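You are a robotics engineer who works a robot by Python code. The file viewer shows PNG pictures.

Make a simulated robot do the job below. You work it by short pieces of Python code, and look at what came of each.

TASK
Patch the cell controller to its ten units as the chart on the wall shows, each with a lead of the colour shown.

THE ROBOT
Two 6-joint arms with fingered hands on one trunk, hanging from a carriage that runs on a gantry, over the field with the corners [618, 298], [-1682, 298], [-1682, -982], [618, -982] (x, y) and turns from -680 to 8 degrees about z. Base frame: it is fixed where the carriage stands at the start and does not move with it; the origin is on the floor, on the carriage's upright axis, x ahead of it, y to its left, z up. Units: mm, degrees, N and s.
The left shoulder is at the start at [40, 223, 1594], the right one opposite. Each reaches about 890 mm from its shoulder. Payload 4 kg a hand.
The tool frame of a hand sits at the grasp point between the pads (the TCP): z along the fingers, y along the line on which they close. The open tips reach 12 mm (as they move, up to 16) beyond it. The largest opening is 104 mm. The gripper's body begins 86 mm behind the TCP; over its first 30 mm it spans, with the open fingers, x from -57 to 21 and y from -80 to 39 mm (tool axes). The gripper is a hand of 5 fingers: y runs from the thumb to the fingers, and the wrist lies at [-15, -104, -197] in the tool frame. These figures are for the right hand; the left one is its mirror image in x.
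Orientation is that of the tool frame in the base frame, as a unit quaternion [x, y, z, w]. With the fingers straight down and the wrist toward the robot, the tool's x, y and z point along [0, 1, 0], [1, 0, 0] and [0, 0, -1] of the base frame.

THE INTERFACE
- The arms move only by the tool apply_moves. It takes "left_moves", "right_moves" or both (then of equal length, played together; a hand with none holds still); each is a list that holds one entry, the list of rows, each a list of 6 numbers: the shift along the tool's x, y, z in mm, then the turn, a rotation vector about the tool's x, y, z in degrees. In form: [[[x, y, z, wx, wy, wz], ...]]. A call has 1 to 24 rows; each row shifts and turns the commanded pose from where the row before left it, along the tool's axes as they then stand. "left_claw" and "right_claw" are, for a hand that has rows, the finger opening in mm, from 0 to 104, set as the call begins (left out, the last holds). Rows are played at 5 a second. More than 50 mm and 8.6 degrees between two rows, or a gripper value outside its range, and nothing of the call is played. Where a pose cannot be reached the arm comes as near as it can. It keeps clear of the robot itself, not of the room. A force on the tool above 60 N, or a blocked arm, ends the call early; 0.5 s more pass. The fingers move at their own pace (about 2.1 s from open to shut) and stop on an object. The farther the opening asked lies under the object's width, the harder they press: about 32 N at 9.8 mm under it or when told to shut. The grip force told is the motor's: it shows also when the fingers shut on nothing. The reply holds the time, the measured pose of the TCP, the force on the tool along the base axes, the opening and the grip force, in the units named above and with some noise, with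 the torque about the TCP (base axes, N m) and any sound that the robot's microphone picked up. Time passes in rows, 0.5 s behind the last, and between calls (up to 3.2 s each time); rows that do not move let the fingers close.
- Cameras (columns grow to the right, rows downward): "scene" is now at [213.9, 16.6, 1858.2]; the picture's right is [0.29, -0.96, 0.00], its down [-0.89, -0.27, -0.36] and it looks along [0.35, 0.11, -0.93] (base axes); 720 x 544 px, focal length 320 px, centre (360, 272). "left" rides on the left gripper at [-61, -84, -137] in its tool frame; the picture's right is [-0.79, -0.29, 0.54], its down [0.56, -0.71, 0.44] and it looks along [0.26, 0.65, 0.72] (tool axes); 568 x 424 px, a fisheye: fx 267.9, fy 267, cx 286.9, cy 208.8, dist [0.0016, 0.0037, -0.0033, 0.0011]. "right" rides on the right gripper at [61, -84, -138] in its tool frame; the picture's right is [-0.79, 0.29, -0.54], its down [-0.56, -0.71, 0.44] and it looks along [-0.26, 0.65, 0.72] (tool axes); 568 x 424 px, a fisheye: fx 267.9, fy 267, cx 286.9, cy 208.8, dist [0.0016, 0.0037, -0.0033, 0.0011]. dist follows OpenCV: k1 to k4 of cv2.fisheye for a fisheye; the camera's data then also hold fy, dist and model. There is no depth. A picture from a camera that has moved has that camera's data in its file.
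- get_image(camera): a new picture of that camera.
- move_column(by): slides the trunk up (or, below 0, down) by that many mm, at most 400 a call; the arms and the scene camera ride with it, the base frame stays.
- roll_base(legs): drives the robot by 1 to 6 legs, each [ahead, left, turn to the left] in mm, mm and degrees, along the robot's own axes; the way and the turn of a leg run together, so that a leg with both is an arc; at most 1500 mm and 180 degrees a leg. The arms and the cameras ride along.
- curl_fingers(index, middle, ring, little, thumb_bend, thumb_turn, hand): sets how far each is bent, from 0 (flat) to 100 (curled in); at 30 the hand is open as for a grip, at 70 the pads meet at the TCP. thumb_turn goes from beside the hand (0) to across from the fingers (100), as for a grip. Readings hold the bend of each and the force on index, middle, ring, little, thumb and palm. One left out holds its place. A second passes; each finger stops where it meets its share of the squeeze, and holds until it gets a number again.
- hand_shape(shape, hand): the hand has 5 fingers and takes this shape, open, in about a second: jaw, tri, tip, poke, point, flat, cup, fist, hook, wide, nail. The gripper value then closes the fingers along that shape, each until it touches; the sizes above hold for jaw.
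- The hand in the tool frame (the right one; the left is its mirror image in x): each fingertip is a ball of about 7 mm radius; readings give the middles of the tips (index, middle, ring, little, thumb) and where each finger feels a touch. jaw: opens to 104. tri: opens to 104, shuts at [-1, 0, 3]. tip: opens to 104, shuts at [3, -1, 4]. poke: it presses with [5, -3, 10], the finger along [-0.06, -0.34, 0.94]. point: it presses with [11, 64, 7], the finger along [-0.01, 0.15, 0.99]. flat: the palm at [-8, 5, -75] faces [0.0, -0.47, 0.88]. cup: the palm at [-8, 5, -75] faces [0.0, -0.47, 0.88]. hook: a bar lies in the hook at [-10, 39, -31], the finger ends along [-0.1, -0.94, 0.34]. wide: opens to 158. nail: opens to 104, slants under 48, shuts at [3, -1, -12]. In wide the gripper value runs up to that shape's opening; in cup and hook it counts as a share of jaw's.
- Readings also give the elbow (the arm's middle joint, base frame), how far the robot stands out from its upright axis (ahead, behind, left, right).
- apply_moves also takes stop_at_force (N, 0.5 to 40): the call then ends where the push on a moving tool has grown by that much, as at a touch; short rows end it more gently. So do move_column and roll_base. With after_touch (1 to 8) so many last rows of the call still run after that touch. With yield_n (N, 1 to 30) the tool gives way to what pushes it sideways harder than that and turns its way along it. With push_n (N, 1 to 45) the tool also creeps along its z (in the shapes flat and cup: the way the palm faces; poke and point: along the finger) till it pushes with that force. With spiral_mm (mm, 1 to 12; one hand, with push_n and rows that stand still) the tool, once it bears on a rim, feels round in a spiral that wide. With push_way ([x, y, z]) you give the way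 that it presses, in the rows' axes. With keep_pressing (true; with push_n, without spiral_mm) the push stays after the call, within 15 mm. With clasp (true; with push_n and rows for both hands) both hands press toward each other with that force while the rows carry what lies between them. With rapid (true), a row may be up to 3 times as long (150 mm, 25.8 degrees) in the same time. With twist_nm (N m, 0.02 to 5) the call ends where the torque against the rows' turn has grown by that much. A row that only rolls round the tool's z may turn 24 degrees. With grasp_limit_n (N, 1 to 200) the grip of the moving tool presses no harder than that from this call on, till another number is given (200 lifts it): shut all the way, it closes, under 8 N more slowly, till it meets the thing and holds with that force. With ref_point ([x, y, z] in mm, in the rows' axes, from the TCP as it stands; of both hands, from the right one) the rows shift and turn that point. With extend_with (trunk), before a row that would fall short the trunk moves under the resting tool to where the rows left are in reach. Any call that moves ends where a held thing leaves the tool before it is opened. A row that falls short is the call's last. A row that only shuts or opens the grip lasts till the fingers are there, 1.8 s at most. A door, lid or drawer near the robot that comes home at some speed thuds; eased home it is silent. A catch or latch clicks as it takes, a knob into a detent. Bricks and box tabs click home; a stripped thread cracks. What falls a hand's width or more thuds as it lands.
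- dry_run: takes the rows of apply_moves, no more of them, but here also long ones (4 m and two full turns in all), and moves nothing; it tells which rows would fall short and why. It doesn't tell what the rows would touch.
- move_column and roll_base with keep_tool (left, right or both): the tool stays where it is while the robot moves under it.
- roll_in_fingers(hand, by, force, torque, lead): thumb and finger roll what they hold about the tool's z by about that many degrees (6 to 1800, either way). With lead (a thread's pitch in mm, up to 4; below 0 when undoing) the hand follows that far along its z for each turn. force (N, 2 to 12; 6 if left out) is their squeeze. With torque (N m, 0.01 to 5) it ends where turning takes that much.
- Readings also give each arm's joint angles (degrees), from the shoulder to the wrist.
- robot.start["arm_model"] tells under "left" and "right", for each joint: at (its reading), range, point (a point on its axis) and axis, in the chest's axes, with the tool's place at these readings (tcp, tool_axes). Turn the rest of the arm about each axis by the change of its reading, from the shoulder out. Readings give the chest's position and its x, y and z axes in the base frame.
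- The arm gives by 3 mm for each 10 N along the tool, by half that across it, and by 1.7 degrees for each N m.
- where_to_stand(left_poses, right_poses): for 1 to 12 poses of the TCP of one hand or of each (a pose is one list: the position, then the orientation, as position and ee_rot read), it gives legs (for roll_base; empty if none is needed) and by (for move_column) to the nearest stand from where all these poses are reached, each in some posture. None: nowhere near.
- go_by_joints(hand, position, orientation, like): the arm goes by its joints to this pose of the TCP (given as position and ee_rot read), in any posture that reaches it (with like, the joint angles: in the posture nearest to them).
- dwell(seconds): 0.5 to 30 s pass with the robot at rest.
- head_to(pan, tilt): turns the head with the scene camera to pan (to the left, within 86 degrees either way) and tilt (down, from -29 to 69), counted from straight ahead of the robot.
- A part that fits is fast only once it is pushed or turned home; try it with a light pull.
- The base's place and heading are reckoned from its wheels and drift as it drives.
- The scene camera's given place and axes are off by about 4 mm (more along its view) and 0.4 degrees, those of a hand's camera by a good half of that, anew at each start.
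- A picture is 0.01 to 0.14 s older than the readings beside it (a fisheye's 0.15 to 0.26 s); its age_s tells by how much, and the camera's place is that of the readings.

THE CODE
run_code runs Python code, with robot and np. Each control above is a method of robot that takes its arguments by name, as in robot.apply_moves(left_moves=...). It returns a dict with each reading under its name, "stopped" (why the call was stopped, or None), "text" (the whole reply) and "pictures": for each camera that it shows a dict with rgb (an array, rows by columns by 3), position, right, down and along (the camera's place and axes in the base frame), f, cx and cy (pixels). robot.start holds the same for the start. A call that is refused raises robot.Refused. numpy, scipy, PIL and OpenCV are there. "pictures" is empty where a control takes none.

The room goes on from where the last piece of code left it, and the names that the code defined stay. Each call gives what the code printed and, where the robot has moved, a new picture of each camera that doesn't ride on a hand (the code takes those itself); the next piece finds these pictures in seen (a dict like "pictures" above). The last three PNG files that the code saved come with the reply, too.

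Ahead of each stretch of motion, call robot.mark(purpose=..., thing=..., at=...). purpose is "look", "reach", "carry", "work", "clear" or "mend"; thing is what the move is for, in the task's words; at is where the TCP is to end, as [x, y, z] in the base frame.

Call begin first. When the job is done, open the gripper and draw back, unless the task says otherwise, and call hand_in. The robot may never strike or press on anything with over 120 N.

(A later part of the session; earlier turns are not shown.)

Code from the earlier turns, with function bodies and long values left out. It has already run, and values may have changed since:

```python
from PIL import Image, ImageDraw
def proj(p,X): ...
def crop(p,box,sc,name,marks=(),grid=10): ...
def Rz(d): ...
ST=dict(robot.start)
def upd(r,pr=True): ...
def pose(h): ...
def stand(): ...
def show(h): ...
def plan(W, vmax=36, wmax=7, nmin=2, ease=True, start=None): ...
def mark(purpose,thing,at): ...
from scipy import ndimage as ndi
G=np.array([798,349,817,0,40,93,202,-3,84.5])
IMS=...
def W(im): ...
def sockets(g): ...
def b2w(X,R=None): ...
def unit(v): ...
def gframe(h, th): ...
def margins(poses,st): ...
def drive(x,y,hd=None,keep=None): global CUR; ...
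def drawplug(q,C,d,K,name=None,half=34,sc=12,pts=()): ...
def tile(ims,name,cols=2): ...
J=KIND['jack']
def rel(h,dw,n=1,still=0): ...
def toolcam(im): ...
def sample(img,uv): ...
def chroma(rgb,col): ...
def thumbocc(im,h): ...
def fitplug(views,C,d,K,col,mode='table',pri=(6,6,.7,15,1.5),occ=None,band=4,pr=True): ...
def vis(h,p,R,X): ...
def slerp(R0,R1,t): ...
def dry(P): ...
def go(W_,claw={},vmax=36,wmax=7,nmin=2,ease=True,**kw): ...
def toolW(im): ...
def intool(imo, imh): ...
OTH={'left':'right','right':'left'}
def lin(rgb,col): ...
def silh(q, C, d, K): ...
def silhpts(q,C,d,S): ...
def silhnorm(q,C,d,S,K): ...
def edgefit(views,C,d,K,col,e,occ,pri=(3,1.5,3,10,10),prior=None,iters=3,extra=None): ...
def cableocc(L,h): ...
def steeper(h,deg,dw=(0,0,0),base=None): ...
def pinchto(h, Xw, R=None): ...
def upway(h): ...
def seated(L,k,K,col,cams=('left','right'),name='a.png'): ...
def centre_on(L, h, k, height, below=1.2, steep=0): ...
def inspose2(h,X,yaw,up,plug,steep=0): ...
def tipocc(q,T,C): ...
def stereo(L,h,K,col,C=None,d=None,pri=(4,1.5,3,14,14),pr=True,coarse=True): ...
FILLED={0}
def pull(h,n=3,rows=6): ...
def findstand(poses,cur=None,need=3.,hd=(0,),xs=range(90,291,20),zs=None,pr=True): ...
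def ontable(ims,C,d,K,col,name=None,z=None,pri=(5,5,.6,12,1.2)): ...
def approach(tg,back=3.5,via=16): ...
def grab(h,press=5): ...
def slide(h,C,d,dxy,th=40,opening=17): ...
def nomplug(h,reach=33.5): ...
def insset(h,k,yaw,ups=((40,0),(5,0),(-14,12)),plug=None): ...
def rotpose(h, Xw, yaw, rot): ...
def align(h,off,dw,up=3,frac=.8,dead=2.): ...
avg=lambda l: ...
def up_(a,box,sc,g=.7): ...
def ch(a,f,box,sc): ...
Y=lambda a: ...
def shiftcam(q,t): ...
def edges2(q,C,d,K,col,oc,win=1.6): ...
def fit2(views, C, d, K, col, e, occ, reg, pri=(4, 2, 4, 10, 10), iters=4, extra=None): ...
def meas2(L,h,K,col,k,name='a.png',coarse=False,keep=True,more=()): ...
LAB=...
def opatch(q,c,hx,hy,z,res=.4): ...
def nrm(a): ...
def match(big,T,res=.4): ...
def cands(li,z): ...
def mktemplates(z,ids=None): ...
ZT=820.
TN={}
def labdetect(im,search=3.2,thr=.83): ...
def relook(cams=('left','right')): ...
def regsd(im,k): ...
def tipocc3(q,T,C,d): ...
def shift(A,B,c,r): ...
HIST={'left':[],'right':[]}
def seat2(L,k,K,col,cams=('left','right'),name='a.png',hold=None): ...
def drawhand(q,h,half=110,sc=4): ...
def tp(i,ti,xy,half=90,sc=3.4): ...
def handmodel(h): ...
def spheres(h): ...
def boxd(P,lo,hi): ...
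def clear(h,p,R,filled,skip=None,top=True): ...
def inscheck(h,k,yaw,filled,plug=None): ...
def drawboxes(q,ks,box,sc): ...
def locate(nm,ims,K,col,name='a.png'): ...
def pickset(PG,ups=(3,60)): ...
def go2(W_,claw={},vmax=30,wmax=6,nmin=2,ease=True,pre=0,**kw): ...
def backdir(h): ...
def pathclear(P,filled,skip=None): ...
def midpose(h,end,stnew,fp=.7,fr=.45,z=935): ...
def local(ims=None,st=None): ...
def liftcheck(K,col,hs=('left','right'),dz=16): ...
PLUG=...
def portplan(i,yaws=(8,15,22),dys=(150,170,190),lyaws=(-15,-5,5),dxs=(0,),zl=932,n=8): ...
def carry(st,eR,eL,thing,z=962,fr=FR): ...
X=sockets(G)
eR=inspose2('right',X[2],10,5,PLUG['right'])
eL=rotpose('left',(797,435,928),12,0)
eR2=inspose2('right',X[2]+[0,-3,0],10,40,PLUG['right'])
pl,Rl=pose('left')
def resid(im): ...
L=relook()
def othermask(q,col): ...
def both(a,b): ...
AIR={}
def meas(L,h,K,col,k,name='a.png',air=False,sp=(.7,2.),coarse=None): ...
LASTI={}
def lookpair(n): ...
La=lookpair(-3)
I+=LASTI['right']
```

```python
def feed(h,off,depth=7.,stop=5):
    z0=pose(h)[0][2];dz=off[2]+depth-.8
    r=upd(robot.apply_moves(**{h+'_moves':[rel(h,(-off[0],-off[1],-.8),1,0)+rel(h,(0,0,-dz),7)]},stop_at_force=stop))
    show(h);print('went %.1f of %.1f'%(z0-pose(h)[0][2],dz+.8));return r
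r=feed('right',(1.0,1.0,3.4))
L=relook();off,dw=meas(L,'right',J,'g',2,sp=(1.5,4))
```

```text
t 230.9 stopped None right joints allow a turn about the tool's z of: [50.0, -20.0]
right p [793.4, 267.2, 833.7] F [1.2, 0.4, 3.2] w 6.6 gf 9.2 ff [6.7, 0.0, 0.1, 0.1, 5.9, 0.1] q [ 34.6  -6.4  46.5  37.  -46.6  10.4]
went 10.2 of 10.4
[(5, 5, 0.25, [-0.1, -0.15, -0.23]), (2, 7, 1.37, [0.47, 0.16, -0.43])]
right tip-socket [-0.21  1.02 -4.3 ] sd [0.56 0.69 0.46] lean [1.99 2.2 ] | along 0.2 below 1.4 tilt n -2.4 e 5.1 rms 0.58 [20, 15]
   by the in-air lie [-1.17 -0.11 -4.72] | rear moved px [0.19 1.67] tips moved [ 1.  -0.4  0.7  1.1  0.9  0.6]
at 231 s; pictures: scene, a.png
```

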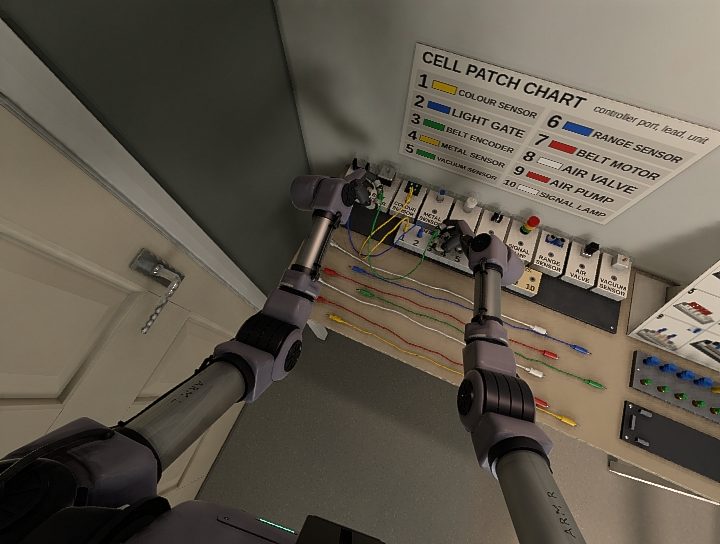

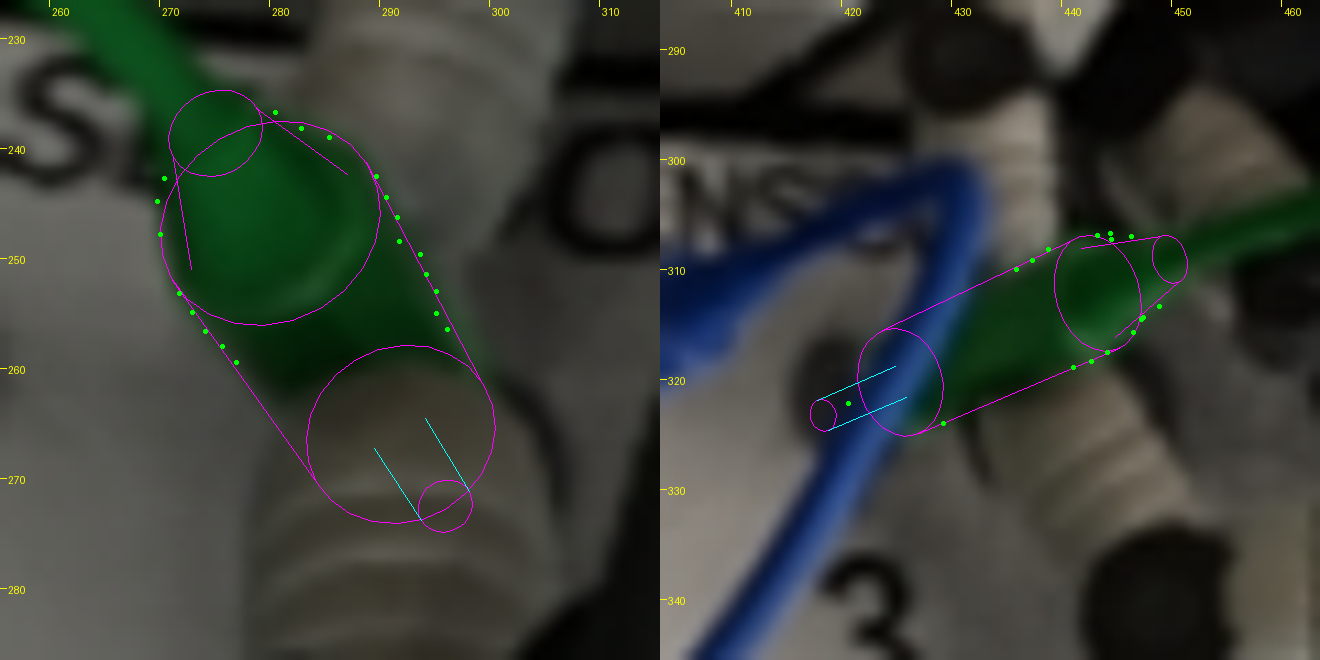

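```python
def home(h,thing,deg=12,dw=(0,0,-1.5),push=10.):
    mark('work',thing,pose(h)[0]+[0,0,-9])
    r=go({h:[steeper(h,deg,dw)]},wmax=4,ease=False,claw={h:0},grasp_limit_n=20);sn='snap' in r['text']
    show(h);z0=pose(h)[0][2]
    r=upd(robot.apply_moves(**{h+'_moves':[rel(h,(0,0,-push),7)]},stop_at_force=16));sn|='snap' in r['text']
    show(h);print('went %.1f'%(z0-pose(h)[0][2]),'SNAP' if sn else 'no snap');return sn
if home('right','green plug into controller port 3',13,(0.8,0,-1.5),10.5):
    mark('work','light pull on the green plug in port 3',pose('right')[0]+[0,0,2]);pull('right')
L=relook();seated(L,2,J,'g')
```

```text
chk right rows 4 err 0.0 margin 5.1 dq 6 minq6 47 [ 33.16 -10.91  49.88  15.71 -46.64  17.66]
t 232.6 stopped None right joints allow a turn about the tool's z of: [50.0, -30.0]
right p [793.3, 265.4, 830.1] F [1.0, 2.3, 0.8] w 5.4 gf 16.9 ff [13.0, 0.0, 0.0, 0.1, 11.9, 0.0] q [ 33.4 -10.9  49.4  15.9 -46.7  17.6]
t 234.3 stopped None right joints allow a turn about the tool's z of: [50.0, -30.0]
right p [797.8, 264.3, 824.2] F [-5.9, 0.9, 13.6] w 7.8 gf 20.2 ff [17.9, 0.0, 0.0, 0.0, 24.0, 0.0] q [ 34.3 -10.6  46.7  17.  -44.7  16.7]
went 5.9 no snap
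[(5, 5, 0.31, [-0.22, -0.08, -0.2]), (2, 10, 0.51, [-0.24, 0.52, -0.39])]
front face - socket [ 0.02 -0.09  2.91] lean [-4.43 -0.56] rms 0.99 [26, 21]
at 234 s; pictures: scene, a.png
```

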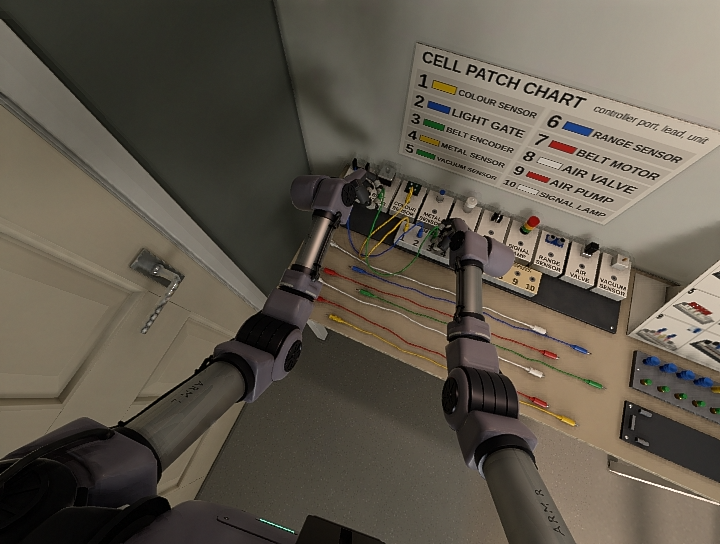

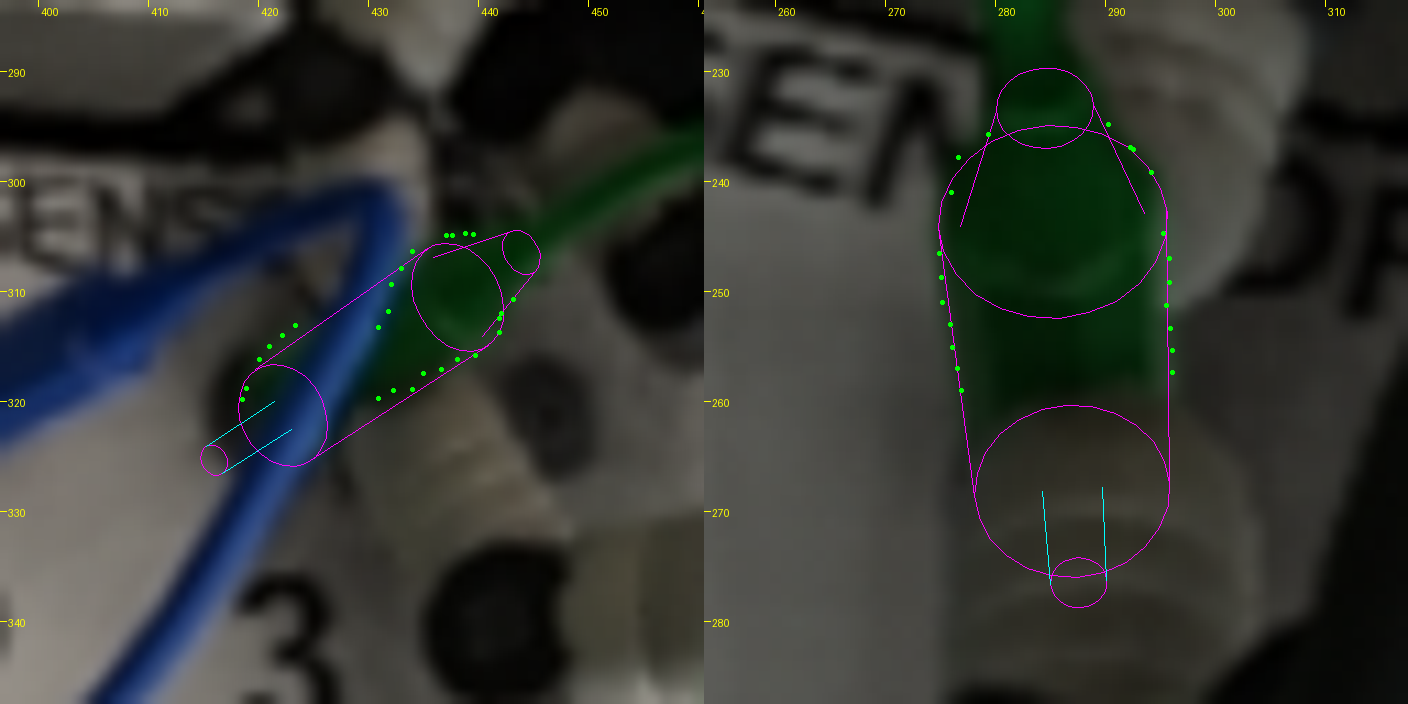

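```python
r=upd(robot.apply_moves(right_moves=[rel('right',(-2.8,0,-0.3),2)+rel('right',(-0.4,0,-2),2)],stop_at_force=8));show('right')
L=relook();seated(L,2,J,'g')
```

```text
t 235.3 stopped None right joints allow a turn about the tool's z of: [50.0, -30.0] | heard: snap
right p [794.6, 263.4, 821.4] F [2.4, -0.6, 7.8] w 6.1 gf 19.6 ff [18.4, 0.0, 0.0, 0.0, 17.0, 0.0] q [ 34.  -10.5  46.6  17.1 -44.3  16.5]
[(6, 5, 0.84, [-0.75, -0.35, 0.15]), (2, 9, 0.34, [0.33, -1.38, 0.26])]
front face - socket [0.1  0.11 0.68] lean [1.13 0.15] rms 0.64 [27, 24]
at 235 s; pictures: scene, a.png
```

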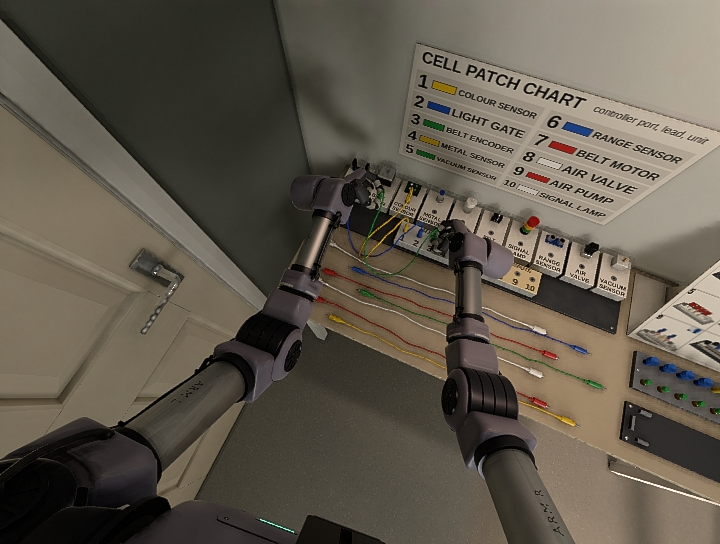

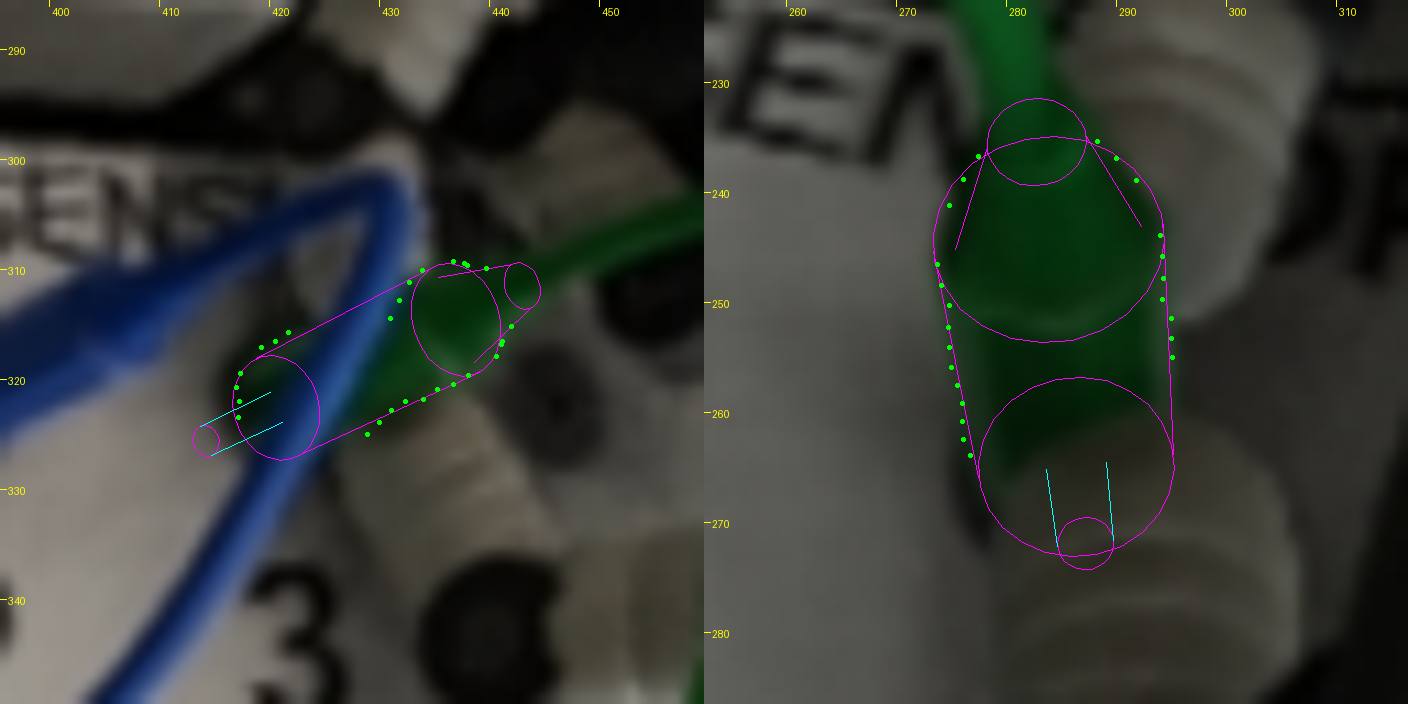

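```python
def pull(h,n=3,dx=None):
    z0=pose(h)[0][2];F=np.array(ST[h+'_force']);u=pose(h)[1]@gframe(h,46)[2];u[2]=0;u=unit(u)
    dx=np.clip(1.2+.35*(F@u),-1,2.5) if dx is None else dx
    r=upd(robot.apply_moves(**{h+'_moves':[rel(h,dx*u,3,3)]},push_n=n,push_way=upway(h),grasp_limit_n=13))
    show(h);print('pull: rose %.1f'%(pose(h)[0][2]-z0),'mean',ST.get(h+'_mean force'));return r
mark('work','light pull on the green plug in port 3',pose('right')[0]+[0,0,2]);pull('right')
L=relook();seated(L,2,J,'g');FILLED.add(2)
def unitplan(k,yaw=42,dxs=(-30,-10),dys=(150,175,200),ryaws=(5,15,25,35),zs=(900,),n=10,plug=None):
    X=sockets(G)[k];out=[];z=stand()[2]
    sts=sorted({(x,min(294,y),z,hd) for x in(150,190,230,270) for hd in(0,7.3) for y in X[1]+np.array([-230,-200,-170,-140,-110,-80])-(hd*12)})
    ML={st:margins(insset('left',k,yaw,((90,0),(5,0),(-14,12)),plug),st).min() for st in sts}
    for dx in dxs:
      for dy in dys:
        for yr in ryaws:
          for zr in zs:
            p,R=rotpose('right',(X[0]+dx,X[1]-dy,zr),yr,0);v=vis('right',p,R,X+[0,0,20]);c=clear('right',p,R,FILLED)[0]
            if v[0]<15 or c[1][0]<12: continue
            best=None
            for st in sts:
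                if ML[st]<2: continue
                m=margins([('right',p,R)],st)[0]
                if best is None or min(m,ML[st])>best[0]: best=(min(m,ML[st]),st,m)
            if best and best[0]>1.5: out.append((round(v[2]),np.round(best[1],1).tolist(),round(float(ML[best[1]]),1),dx,dy,zr,yr,round(float(best[2]),1),np.round(v[1]).tolist(),c))
    for o in sorted(out,key=lambda o:o[0])[:n]: print(o)
unitplan(15,zs=(880,900),n=16)
```

```text
t 236.8 stopped None right joints allow a turn about the tool's z of: [50.0, -30.0]
right p [794.6, 263.3, 824.1] F [1.5, -0.5, -2.1] w 3.5 gf 13.2 ff [11.9, 0.1, 0.0, 0.0, 11.1, 0.0] q [ 33.9 -10.7  47.4  16.2 -45.5  17.1]
pull: rose 2.7 mean [2.58, -0.69, -3.51]
[(5, 5, 0.36, [-0.41, -0.35, -0.2]), (2, 10, 0.41, [-0.1, 0.01, -0.59])]
front face - socket [-0.15  0.23 -0.58] lean [ 1.98 -0.39] rms 0.82 [32, 25]
(273, [190.0, -48.7, 1355.3, 0.0], 3.1, -10, 150, 880, 5, 3.7, [149.0, 248.0], ('orn18', (18.2, 'l1')))
(284, [230.0, -136.3, 1355.3, 7.3], 5.0, -10, 150, 880, 25, 5.2, [178.0, 208.0], ('orn17', (17.2, 'l1')))
(285, [190.0, -48.7, 1355.3, 0.0], 3.1, -30, 150, 880, 15, 4.0, [173.0, 212.0], ('orn18', (23.6, 'l1')))
(286, [190.0, -48.7, 1355.3, 0.0], 3.1, -10, 150, 900, 5, 3.2, [159.0, 258.0], ('orn18', (34.2, 'l1')))
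(288, [270.0, -136.3, 1355.3, 7.3], 2.8, -10, 150, 880, 35, 4.2, [196.0, 192.0], ('orn17', (15.1, 'l1')))
(289, [230.0, -78.7, 1355.3, 0.0], 3.7, -30, 150, 880, 25, 3.2, [191.0, 194.0], ('orn18', (22.6, 'l1')))
(291, [190.0, -78.7, 1355.3, 0.0], 6.5, -10, 175, 880, 5, 3.4, [132.0, 245.0], ('orn18', (14.8, 'l1')))
(292, [230.0, -136.3, 1355.3, 7.3], 5.0, -30, 150, 880, 35, 3.8, [210.0, 180.0], ('orn17', (17.9, 'l1')))
(297, [190.0, -48.7, 1355.3, 0.0], 3.1, -30, 175, 880, 5, 3.2, [140.0, 229.0], ('orn18', (31.6, 'l1')))
(297, [230.0, -136.3, 1355.3, 7.3], 5.0, -10, 150, 900, 25, 4.4, [187.0, 219.0], ('wall', (29.2, 'p3')))
(298, [190.0, -78.7, 1355.3, 0.0], 6.5, -30, 150, 900, 15, 3.2, [181.0, 223.0], ('orn18', (39.6, 'l1')))
(301, [270.0, -136.3, 1355.3, 7.3], 2.8, -10, 150, 900, 35, 3.1, [204.0, 203.0], ('wall', (17.0, 'p3')))
(302, [230.0, -78.7, 1355.3, 0.0], 3.7, -30, 150, 900, 25, 1.8, [198.0, 206.0], ('orn18', (38.7, 'l1')))
(303, [190.0, -78.7, 1355.3, 0.0], 6.5, -30, 175, 880, 15, 3.7, [157.0, 207.0], ('orn18', (21.1, 'l1')))
(303, [190.0, -48.7, 1355.3, 0.0], 3.1, -10, 175, 900, 5, 5.0, [143.0, 255.0], ('orn18', (27.2, 'l1')))
(305, [230.0, -136.3, 1355.3, 7.3], 5.0, -30, 150, 900, 35, 6.3, [217.0, 192.0], ('orn16', (34.7, 'i1')))
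at 237 s; pictures: scene, a.png
```

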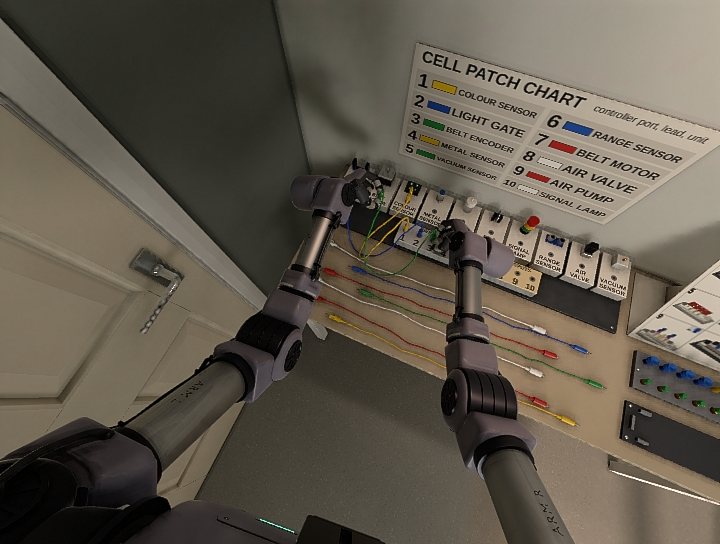

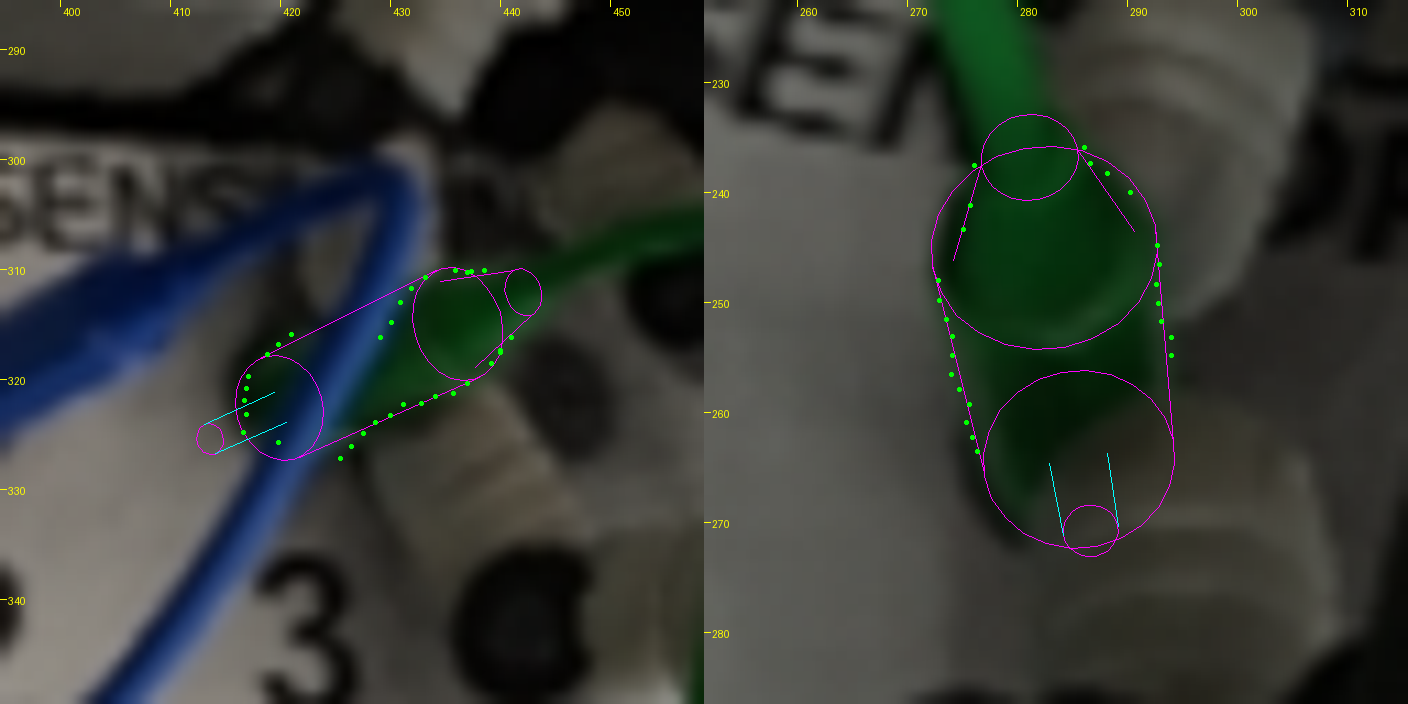

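```python
def relpose(h,xy,z,yaw,rot=0):
    st=stand();P=Rz(st[3])@np.array([xy[0],xy[1],0.])+[st[0],st[1],z];return rotpose(h,b2w(P),yaw+st[3],rot)
def release(h,end,other=None,back=22,up=12,thing=None,zvia=60):
    p,R=pose(h);b=backdir(h);o=OTH[h]
    Wp={h:[(p+back*b+[0,0,up],R),(p+(back+14)*b+[0,0,zvia]+.15*(end[0]-p)*[1,1,0],slerp(R,end[1],.2)),end]}
    if other is not None:
        p2,R2=pose(o);Wp[o]=[(p2+(other[0]-p2)*[.05,.05,.25],slerp(R2,other[1],.05)),(p2+(other[0]-p2)*[.4,.4,.8],slerp(R2,other[1],.4)),other]
    P=plan(Wp,26,6);pathclear(P,FILLED,LASTK)
    if thing: mark('clear',thing,end[0])
    return go2(Wp,claw={h:22},pre=2,vmax=26)
LASTK=2
ST3=(190,-65,stand()[2],0)
eR=relpose('right',(660,-10),940,5);eL=relpose('left',(635,165),962,27)
print(eR[0],eL[0],margins([('right',*eR),('left',*eL)],stand()))
r=release('right',eR,eL,thing='green plug in controller port 3');show('left')
mark('carry','green lead plug to the belt encoder',inspose2('left',X[15],42,5,PLUG['left'])[0])
drive(*ST3[:2],ST3[3])
L=relook(('left','right','scene'));show('left')
meas(L,'left',J,'g',15,air=True);tile([crop(L[c]['p'],(0,0,568,424),1.7,None,grid=50) for c in('left','right')],'b.png')
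```

```text
[792.43 321.41 928.08] [750.82 481.   950.08] [0.6  2.95]
 clear right ('ctrl', (9.5, 'l1'), 1)
 clear left ('units', (101.0, 'l1'), 1)
 chk right rows 9 err 0.0 margin 0.6 dq 6 minq6 47 [ 32.36 -15.19  64.76  18.61 -57.88  20.97]
 chk left rows 9 err 0.0 margin 3.0 dq 5 minq6 55 [ 17.91  -8.82  89.08   0.13 -57.73  52.34]
t 240.6 stopped None left joints allow a turn about the tool's z of: [140.0, -140.0] | right joints allow a turn about the tool's z of: [0.0, -50.0]
left p [748.7, 480.5, 949.4] F [0.6, 0.3, 0.0] w 6.1 gf 5.3 ff [3.9, 0.0, 0.0, 0.0, 4.4, 0.0] q [ 17.5  -9.1  89.5  -0.2 -57.6  52.7]
t 243.0 stopped None 
stand [ 192.7  -69.3 1354.3    0. ]
[(7, 3, 0.73, [-0.58, 0.23, -0.59]), (8, 7, 0.56, [0.57, -0.61, 0.13]), (8, 0, 0.3, [-0.07, -0.07, 0.08])]
left p [829.0, 88.4, 949.7] F [-0.2, 0.8, -0.4] w 6.1 gf 5.3 ff [4.1, 0.1, 0.1, 0.1, 4.1, 0.0] q [ 17.6  -9.1  89.5  -0.2 -57.6  52.6]
left tip-socket [-58.14 -24.62 107.15] sd [0.25 0.32 0.25] lean [ 1.32 12.21] | along 5.0 below 3.9 tilt n -10.5 e 6.8 rms 0.69 [24, 36]
at 244 s; pictures: scene, a.png, b.png
```

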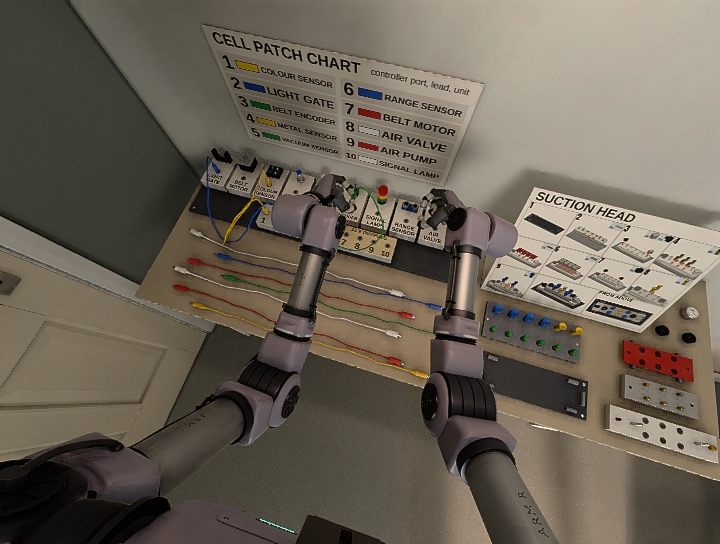

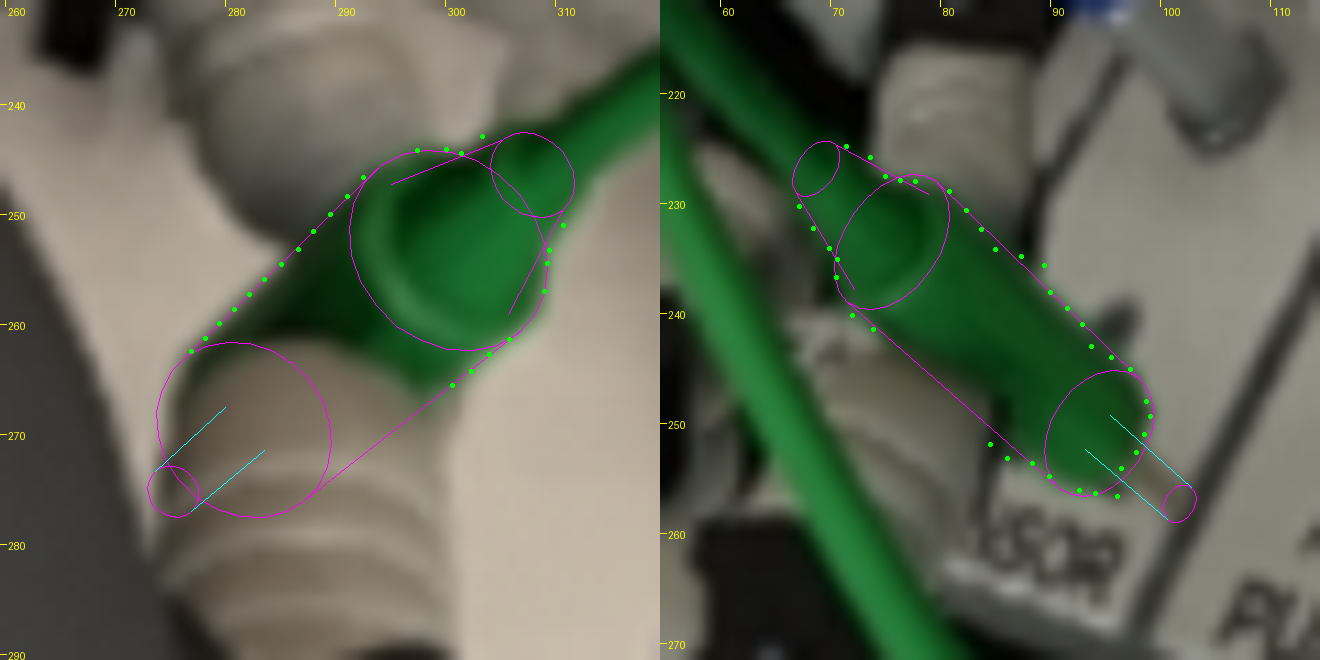

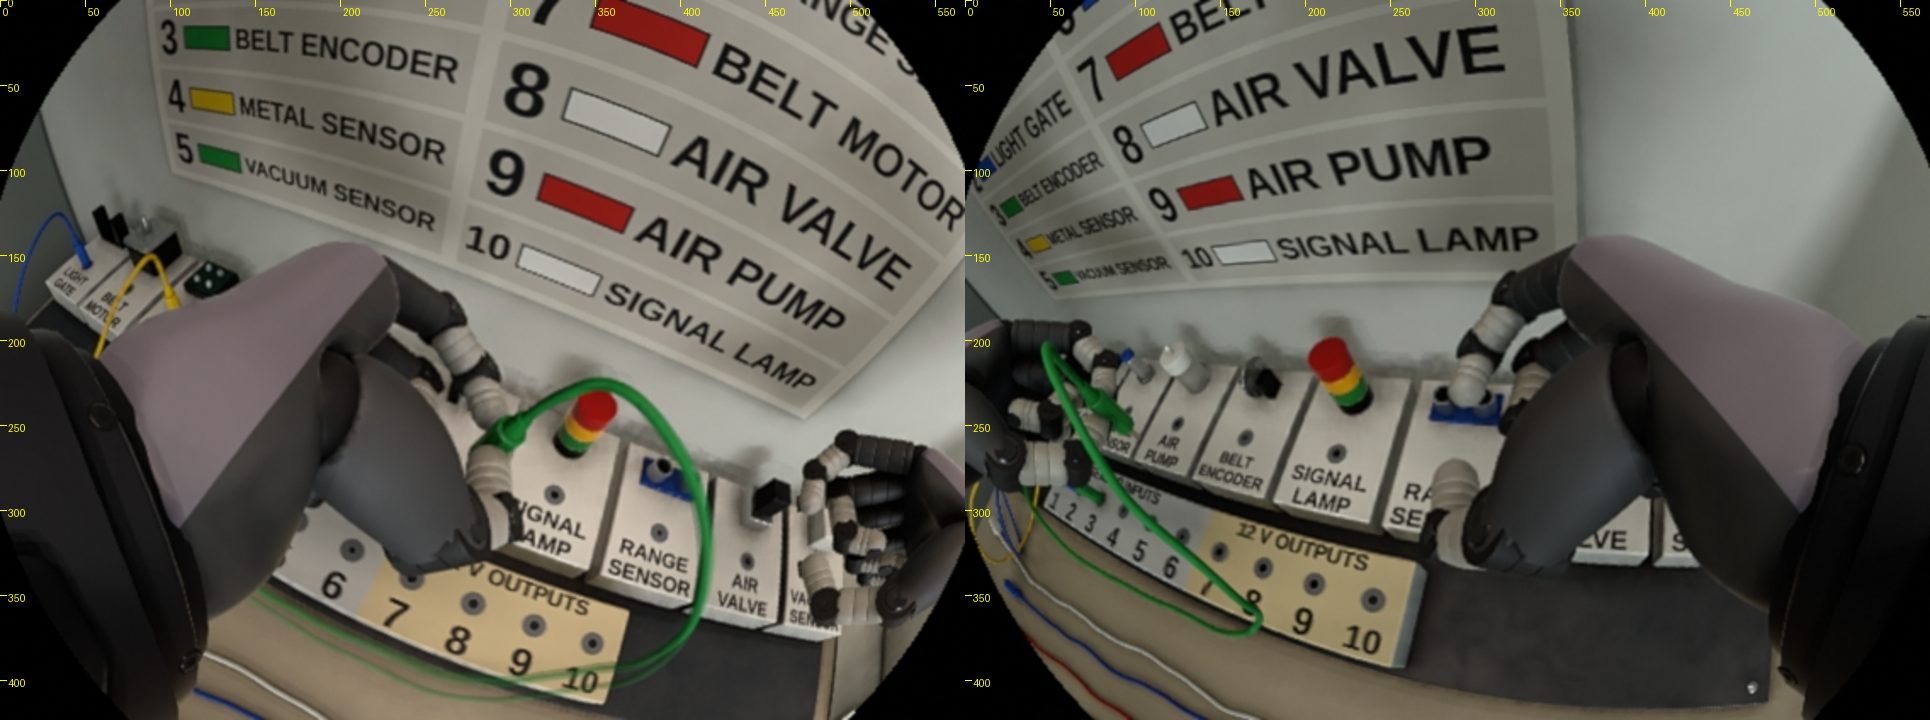

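```python
L=relook(('left','right','scene'))
def carve(ims,col,xr,yr,zr,res=2.,need=None,tol=1.6):
    g=np.stack(np.meshgrid(np.arange(*xr,res),np.arange(*yr,res),np.arange(*zr,res),indexing='ij'),-1).reshape(-1,3).astype(np.float32);cnt=np.zeros(len(g),int);need=need or len(ims);idx=np.arange(len(g))
    for n,im in enumerate(ims):
        q=W(im);m=chroma(q['rgb'],col)>(.45 if im['cam']!='scene' else .3);D=ndi.distance_transform_edt(~m);uv=np.round(proj(q,g[idx])).astype(int)
        ok=(uv[:,0]>=0)&(uv[:,1]>=0)&(uv[:,0]<m.shape[1])&(uv[:,1]<m.shape[0]);v=np.zeros(len(idx),bool);v[ok]=D[uv[ok,1],uv[ok,0]]<tol
        cnt[idx]+=v;idx=idx[cnt[idx]+len(ims)-1-n>=need]
    return g[idx]
def topview(Ps,name,xr=(600,960),yr=(-280,600),sc=1.8):
    im=Image.new('RGB',(int((yr[1]-yr[0])*sc),int((xr[1]-xr[0]+300)*sc)),(40,40,40));d=ImageDraw.Draw(im);H=int((xr[1]-xr[0])*sc)
    f=lambda x,y:((yr[1]-y)*sc,(xr[1]-x)*sc);fz=lambda y,z:((yr[1]-y)*sc,H+(1070-z)*sc)
    d.rectangle([f(824,364),f(756,-38)],outline=(200,200,200));d.rectangle([f(952,579),f(841,-253)],outline=(200,200,200));d.line([fz(579,820),fz(-253,820)],fill=(200,200,200));d.line([fz(600,780),fz(-280,780)],fill=(150,120,80))
    for k,s in enumerate(sockets(G)): u,v=f(*s[:2]);d.ellipse([u-8,v-8,u+8,v+8],outline=(255,255,255));d.text((u-5,v+9),str(k+1 if k<10 else k))
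    for x in range(xr[0],xr[1],50): d.text((2,f(x,0)[1]),str(x))
    for z in range(800,1070,50): d.text((2,fz(0,z)[1]),str(z))
    for y in range(-250,600,50): d.text((f(0,y)[0],2),str(y))
    for P,c in Ps:
        for p in P[np.argsort(P[:,2])]:
            s=np.clip(.35+(p[2]-780)/170,.35,1);cc=tuple(int(v*s) for v in c);u,v=f(p[0],p[1]);d.rectangle([u,v,u+2,v+2],fill=cc);u,v=fz(p[1],p[2]);d.rectangle([u,v,u+2,v+2],fill=cc)
    im.save(name)
Pg=carve([L['right'],L['left']],'g',(660,900),(-60,300),(780,1060),2.5)
topview([(Pg,(0,255,0))],'a.png')
tile([crop(L[c]['p'],(0,0,568,424),1.7,None,grid=50) for c in('left','right')],'b.png');crop(L['scene']['p'],(200,150,500,350),5,'c.png',grid=50);
mktemplates(ZT);print(TN)
```

```text
[(7, 3, 0.65, [-0.57, 0.29, -0.58]), (8, 7, 0.52, [0.57, -0.56, 0.22]), (8, 0, 0.37, [-0.1, -0.07, 0.13])]
{0: (5, 0.948), 1: (8, 0.947), 2: (20, 0.929), 3: (14, 0.948), 4: (19, 0.925), 5: (13, 0.929), 6: (15, 0.943), 7: (13, 0.965), 8: (11, 0.982), 9: (10, 0.948), 10: (7, 0.948), 11: (6, 0.936), 20: (10, 0.899), 21: (10, 0.957), 22: (10, 0.943), 23: (6, 0.973), 24: (6, 0.97), 25: (7, 0.975), 26: (5, 0.986), 27: (4, 0.981), 31: (6, 0.975), 32: (6, 0.981), 33: (7, 0.949), 34: (6, 0.94), 36: (5, 0.945), 12: (2, 0.972), 13: (3, 0.97), 14: (2, 0.977), 15: (2, 0.972), 16: (2, 0.983), 17: (2, 0.981), 28: (4, 0.972), 29: (2, 0.949), 37: (2, 0.956), 38: (2, 0.991), 39: (2, 0.991)}
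at 244 s; pictures: a.png, b.png, c.png
```

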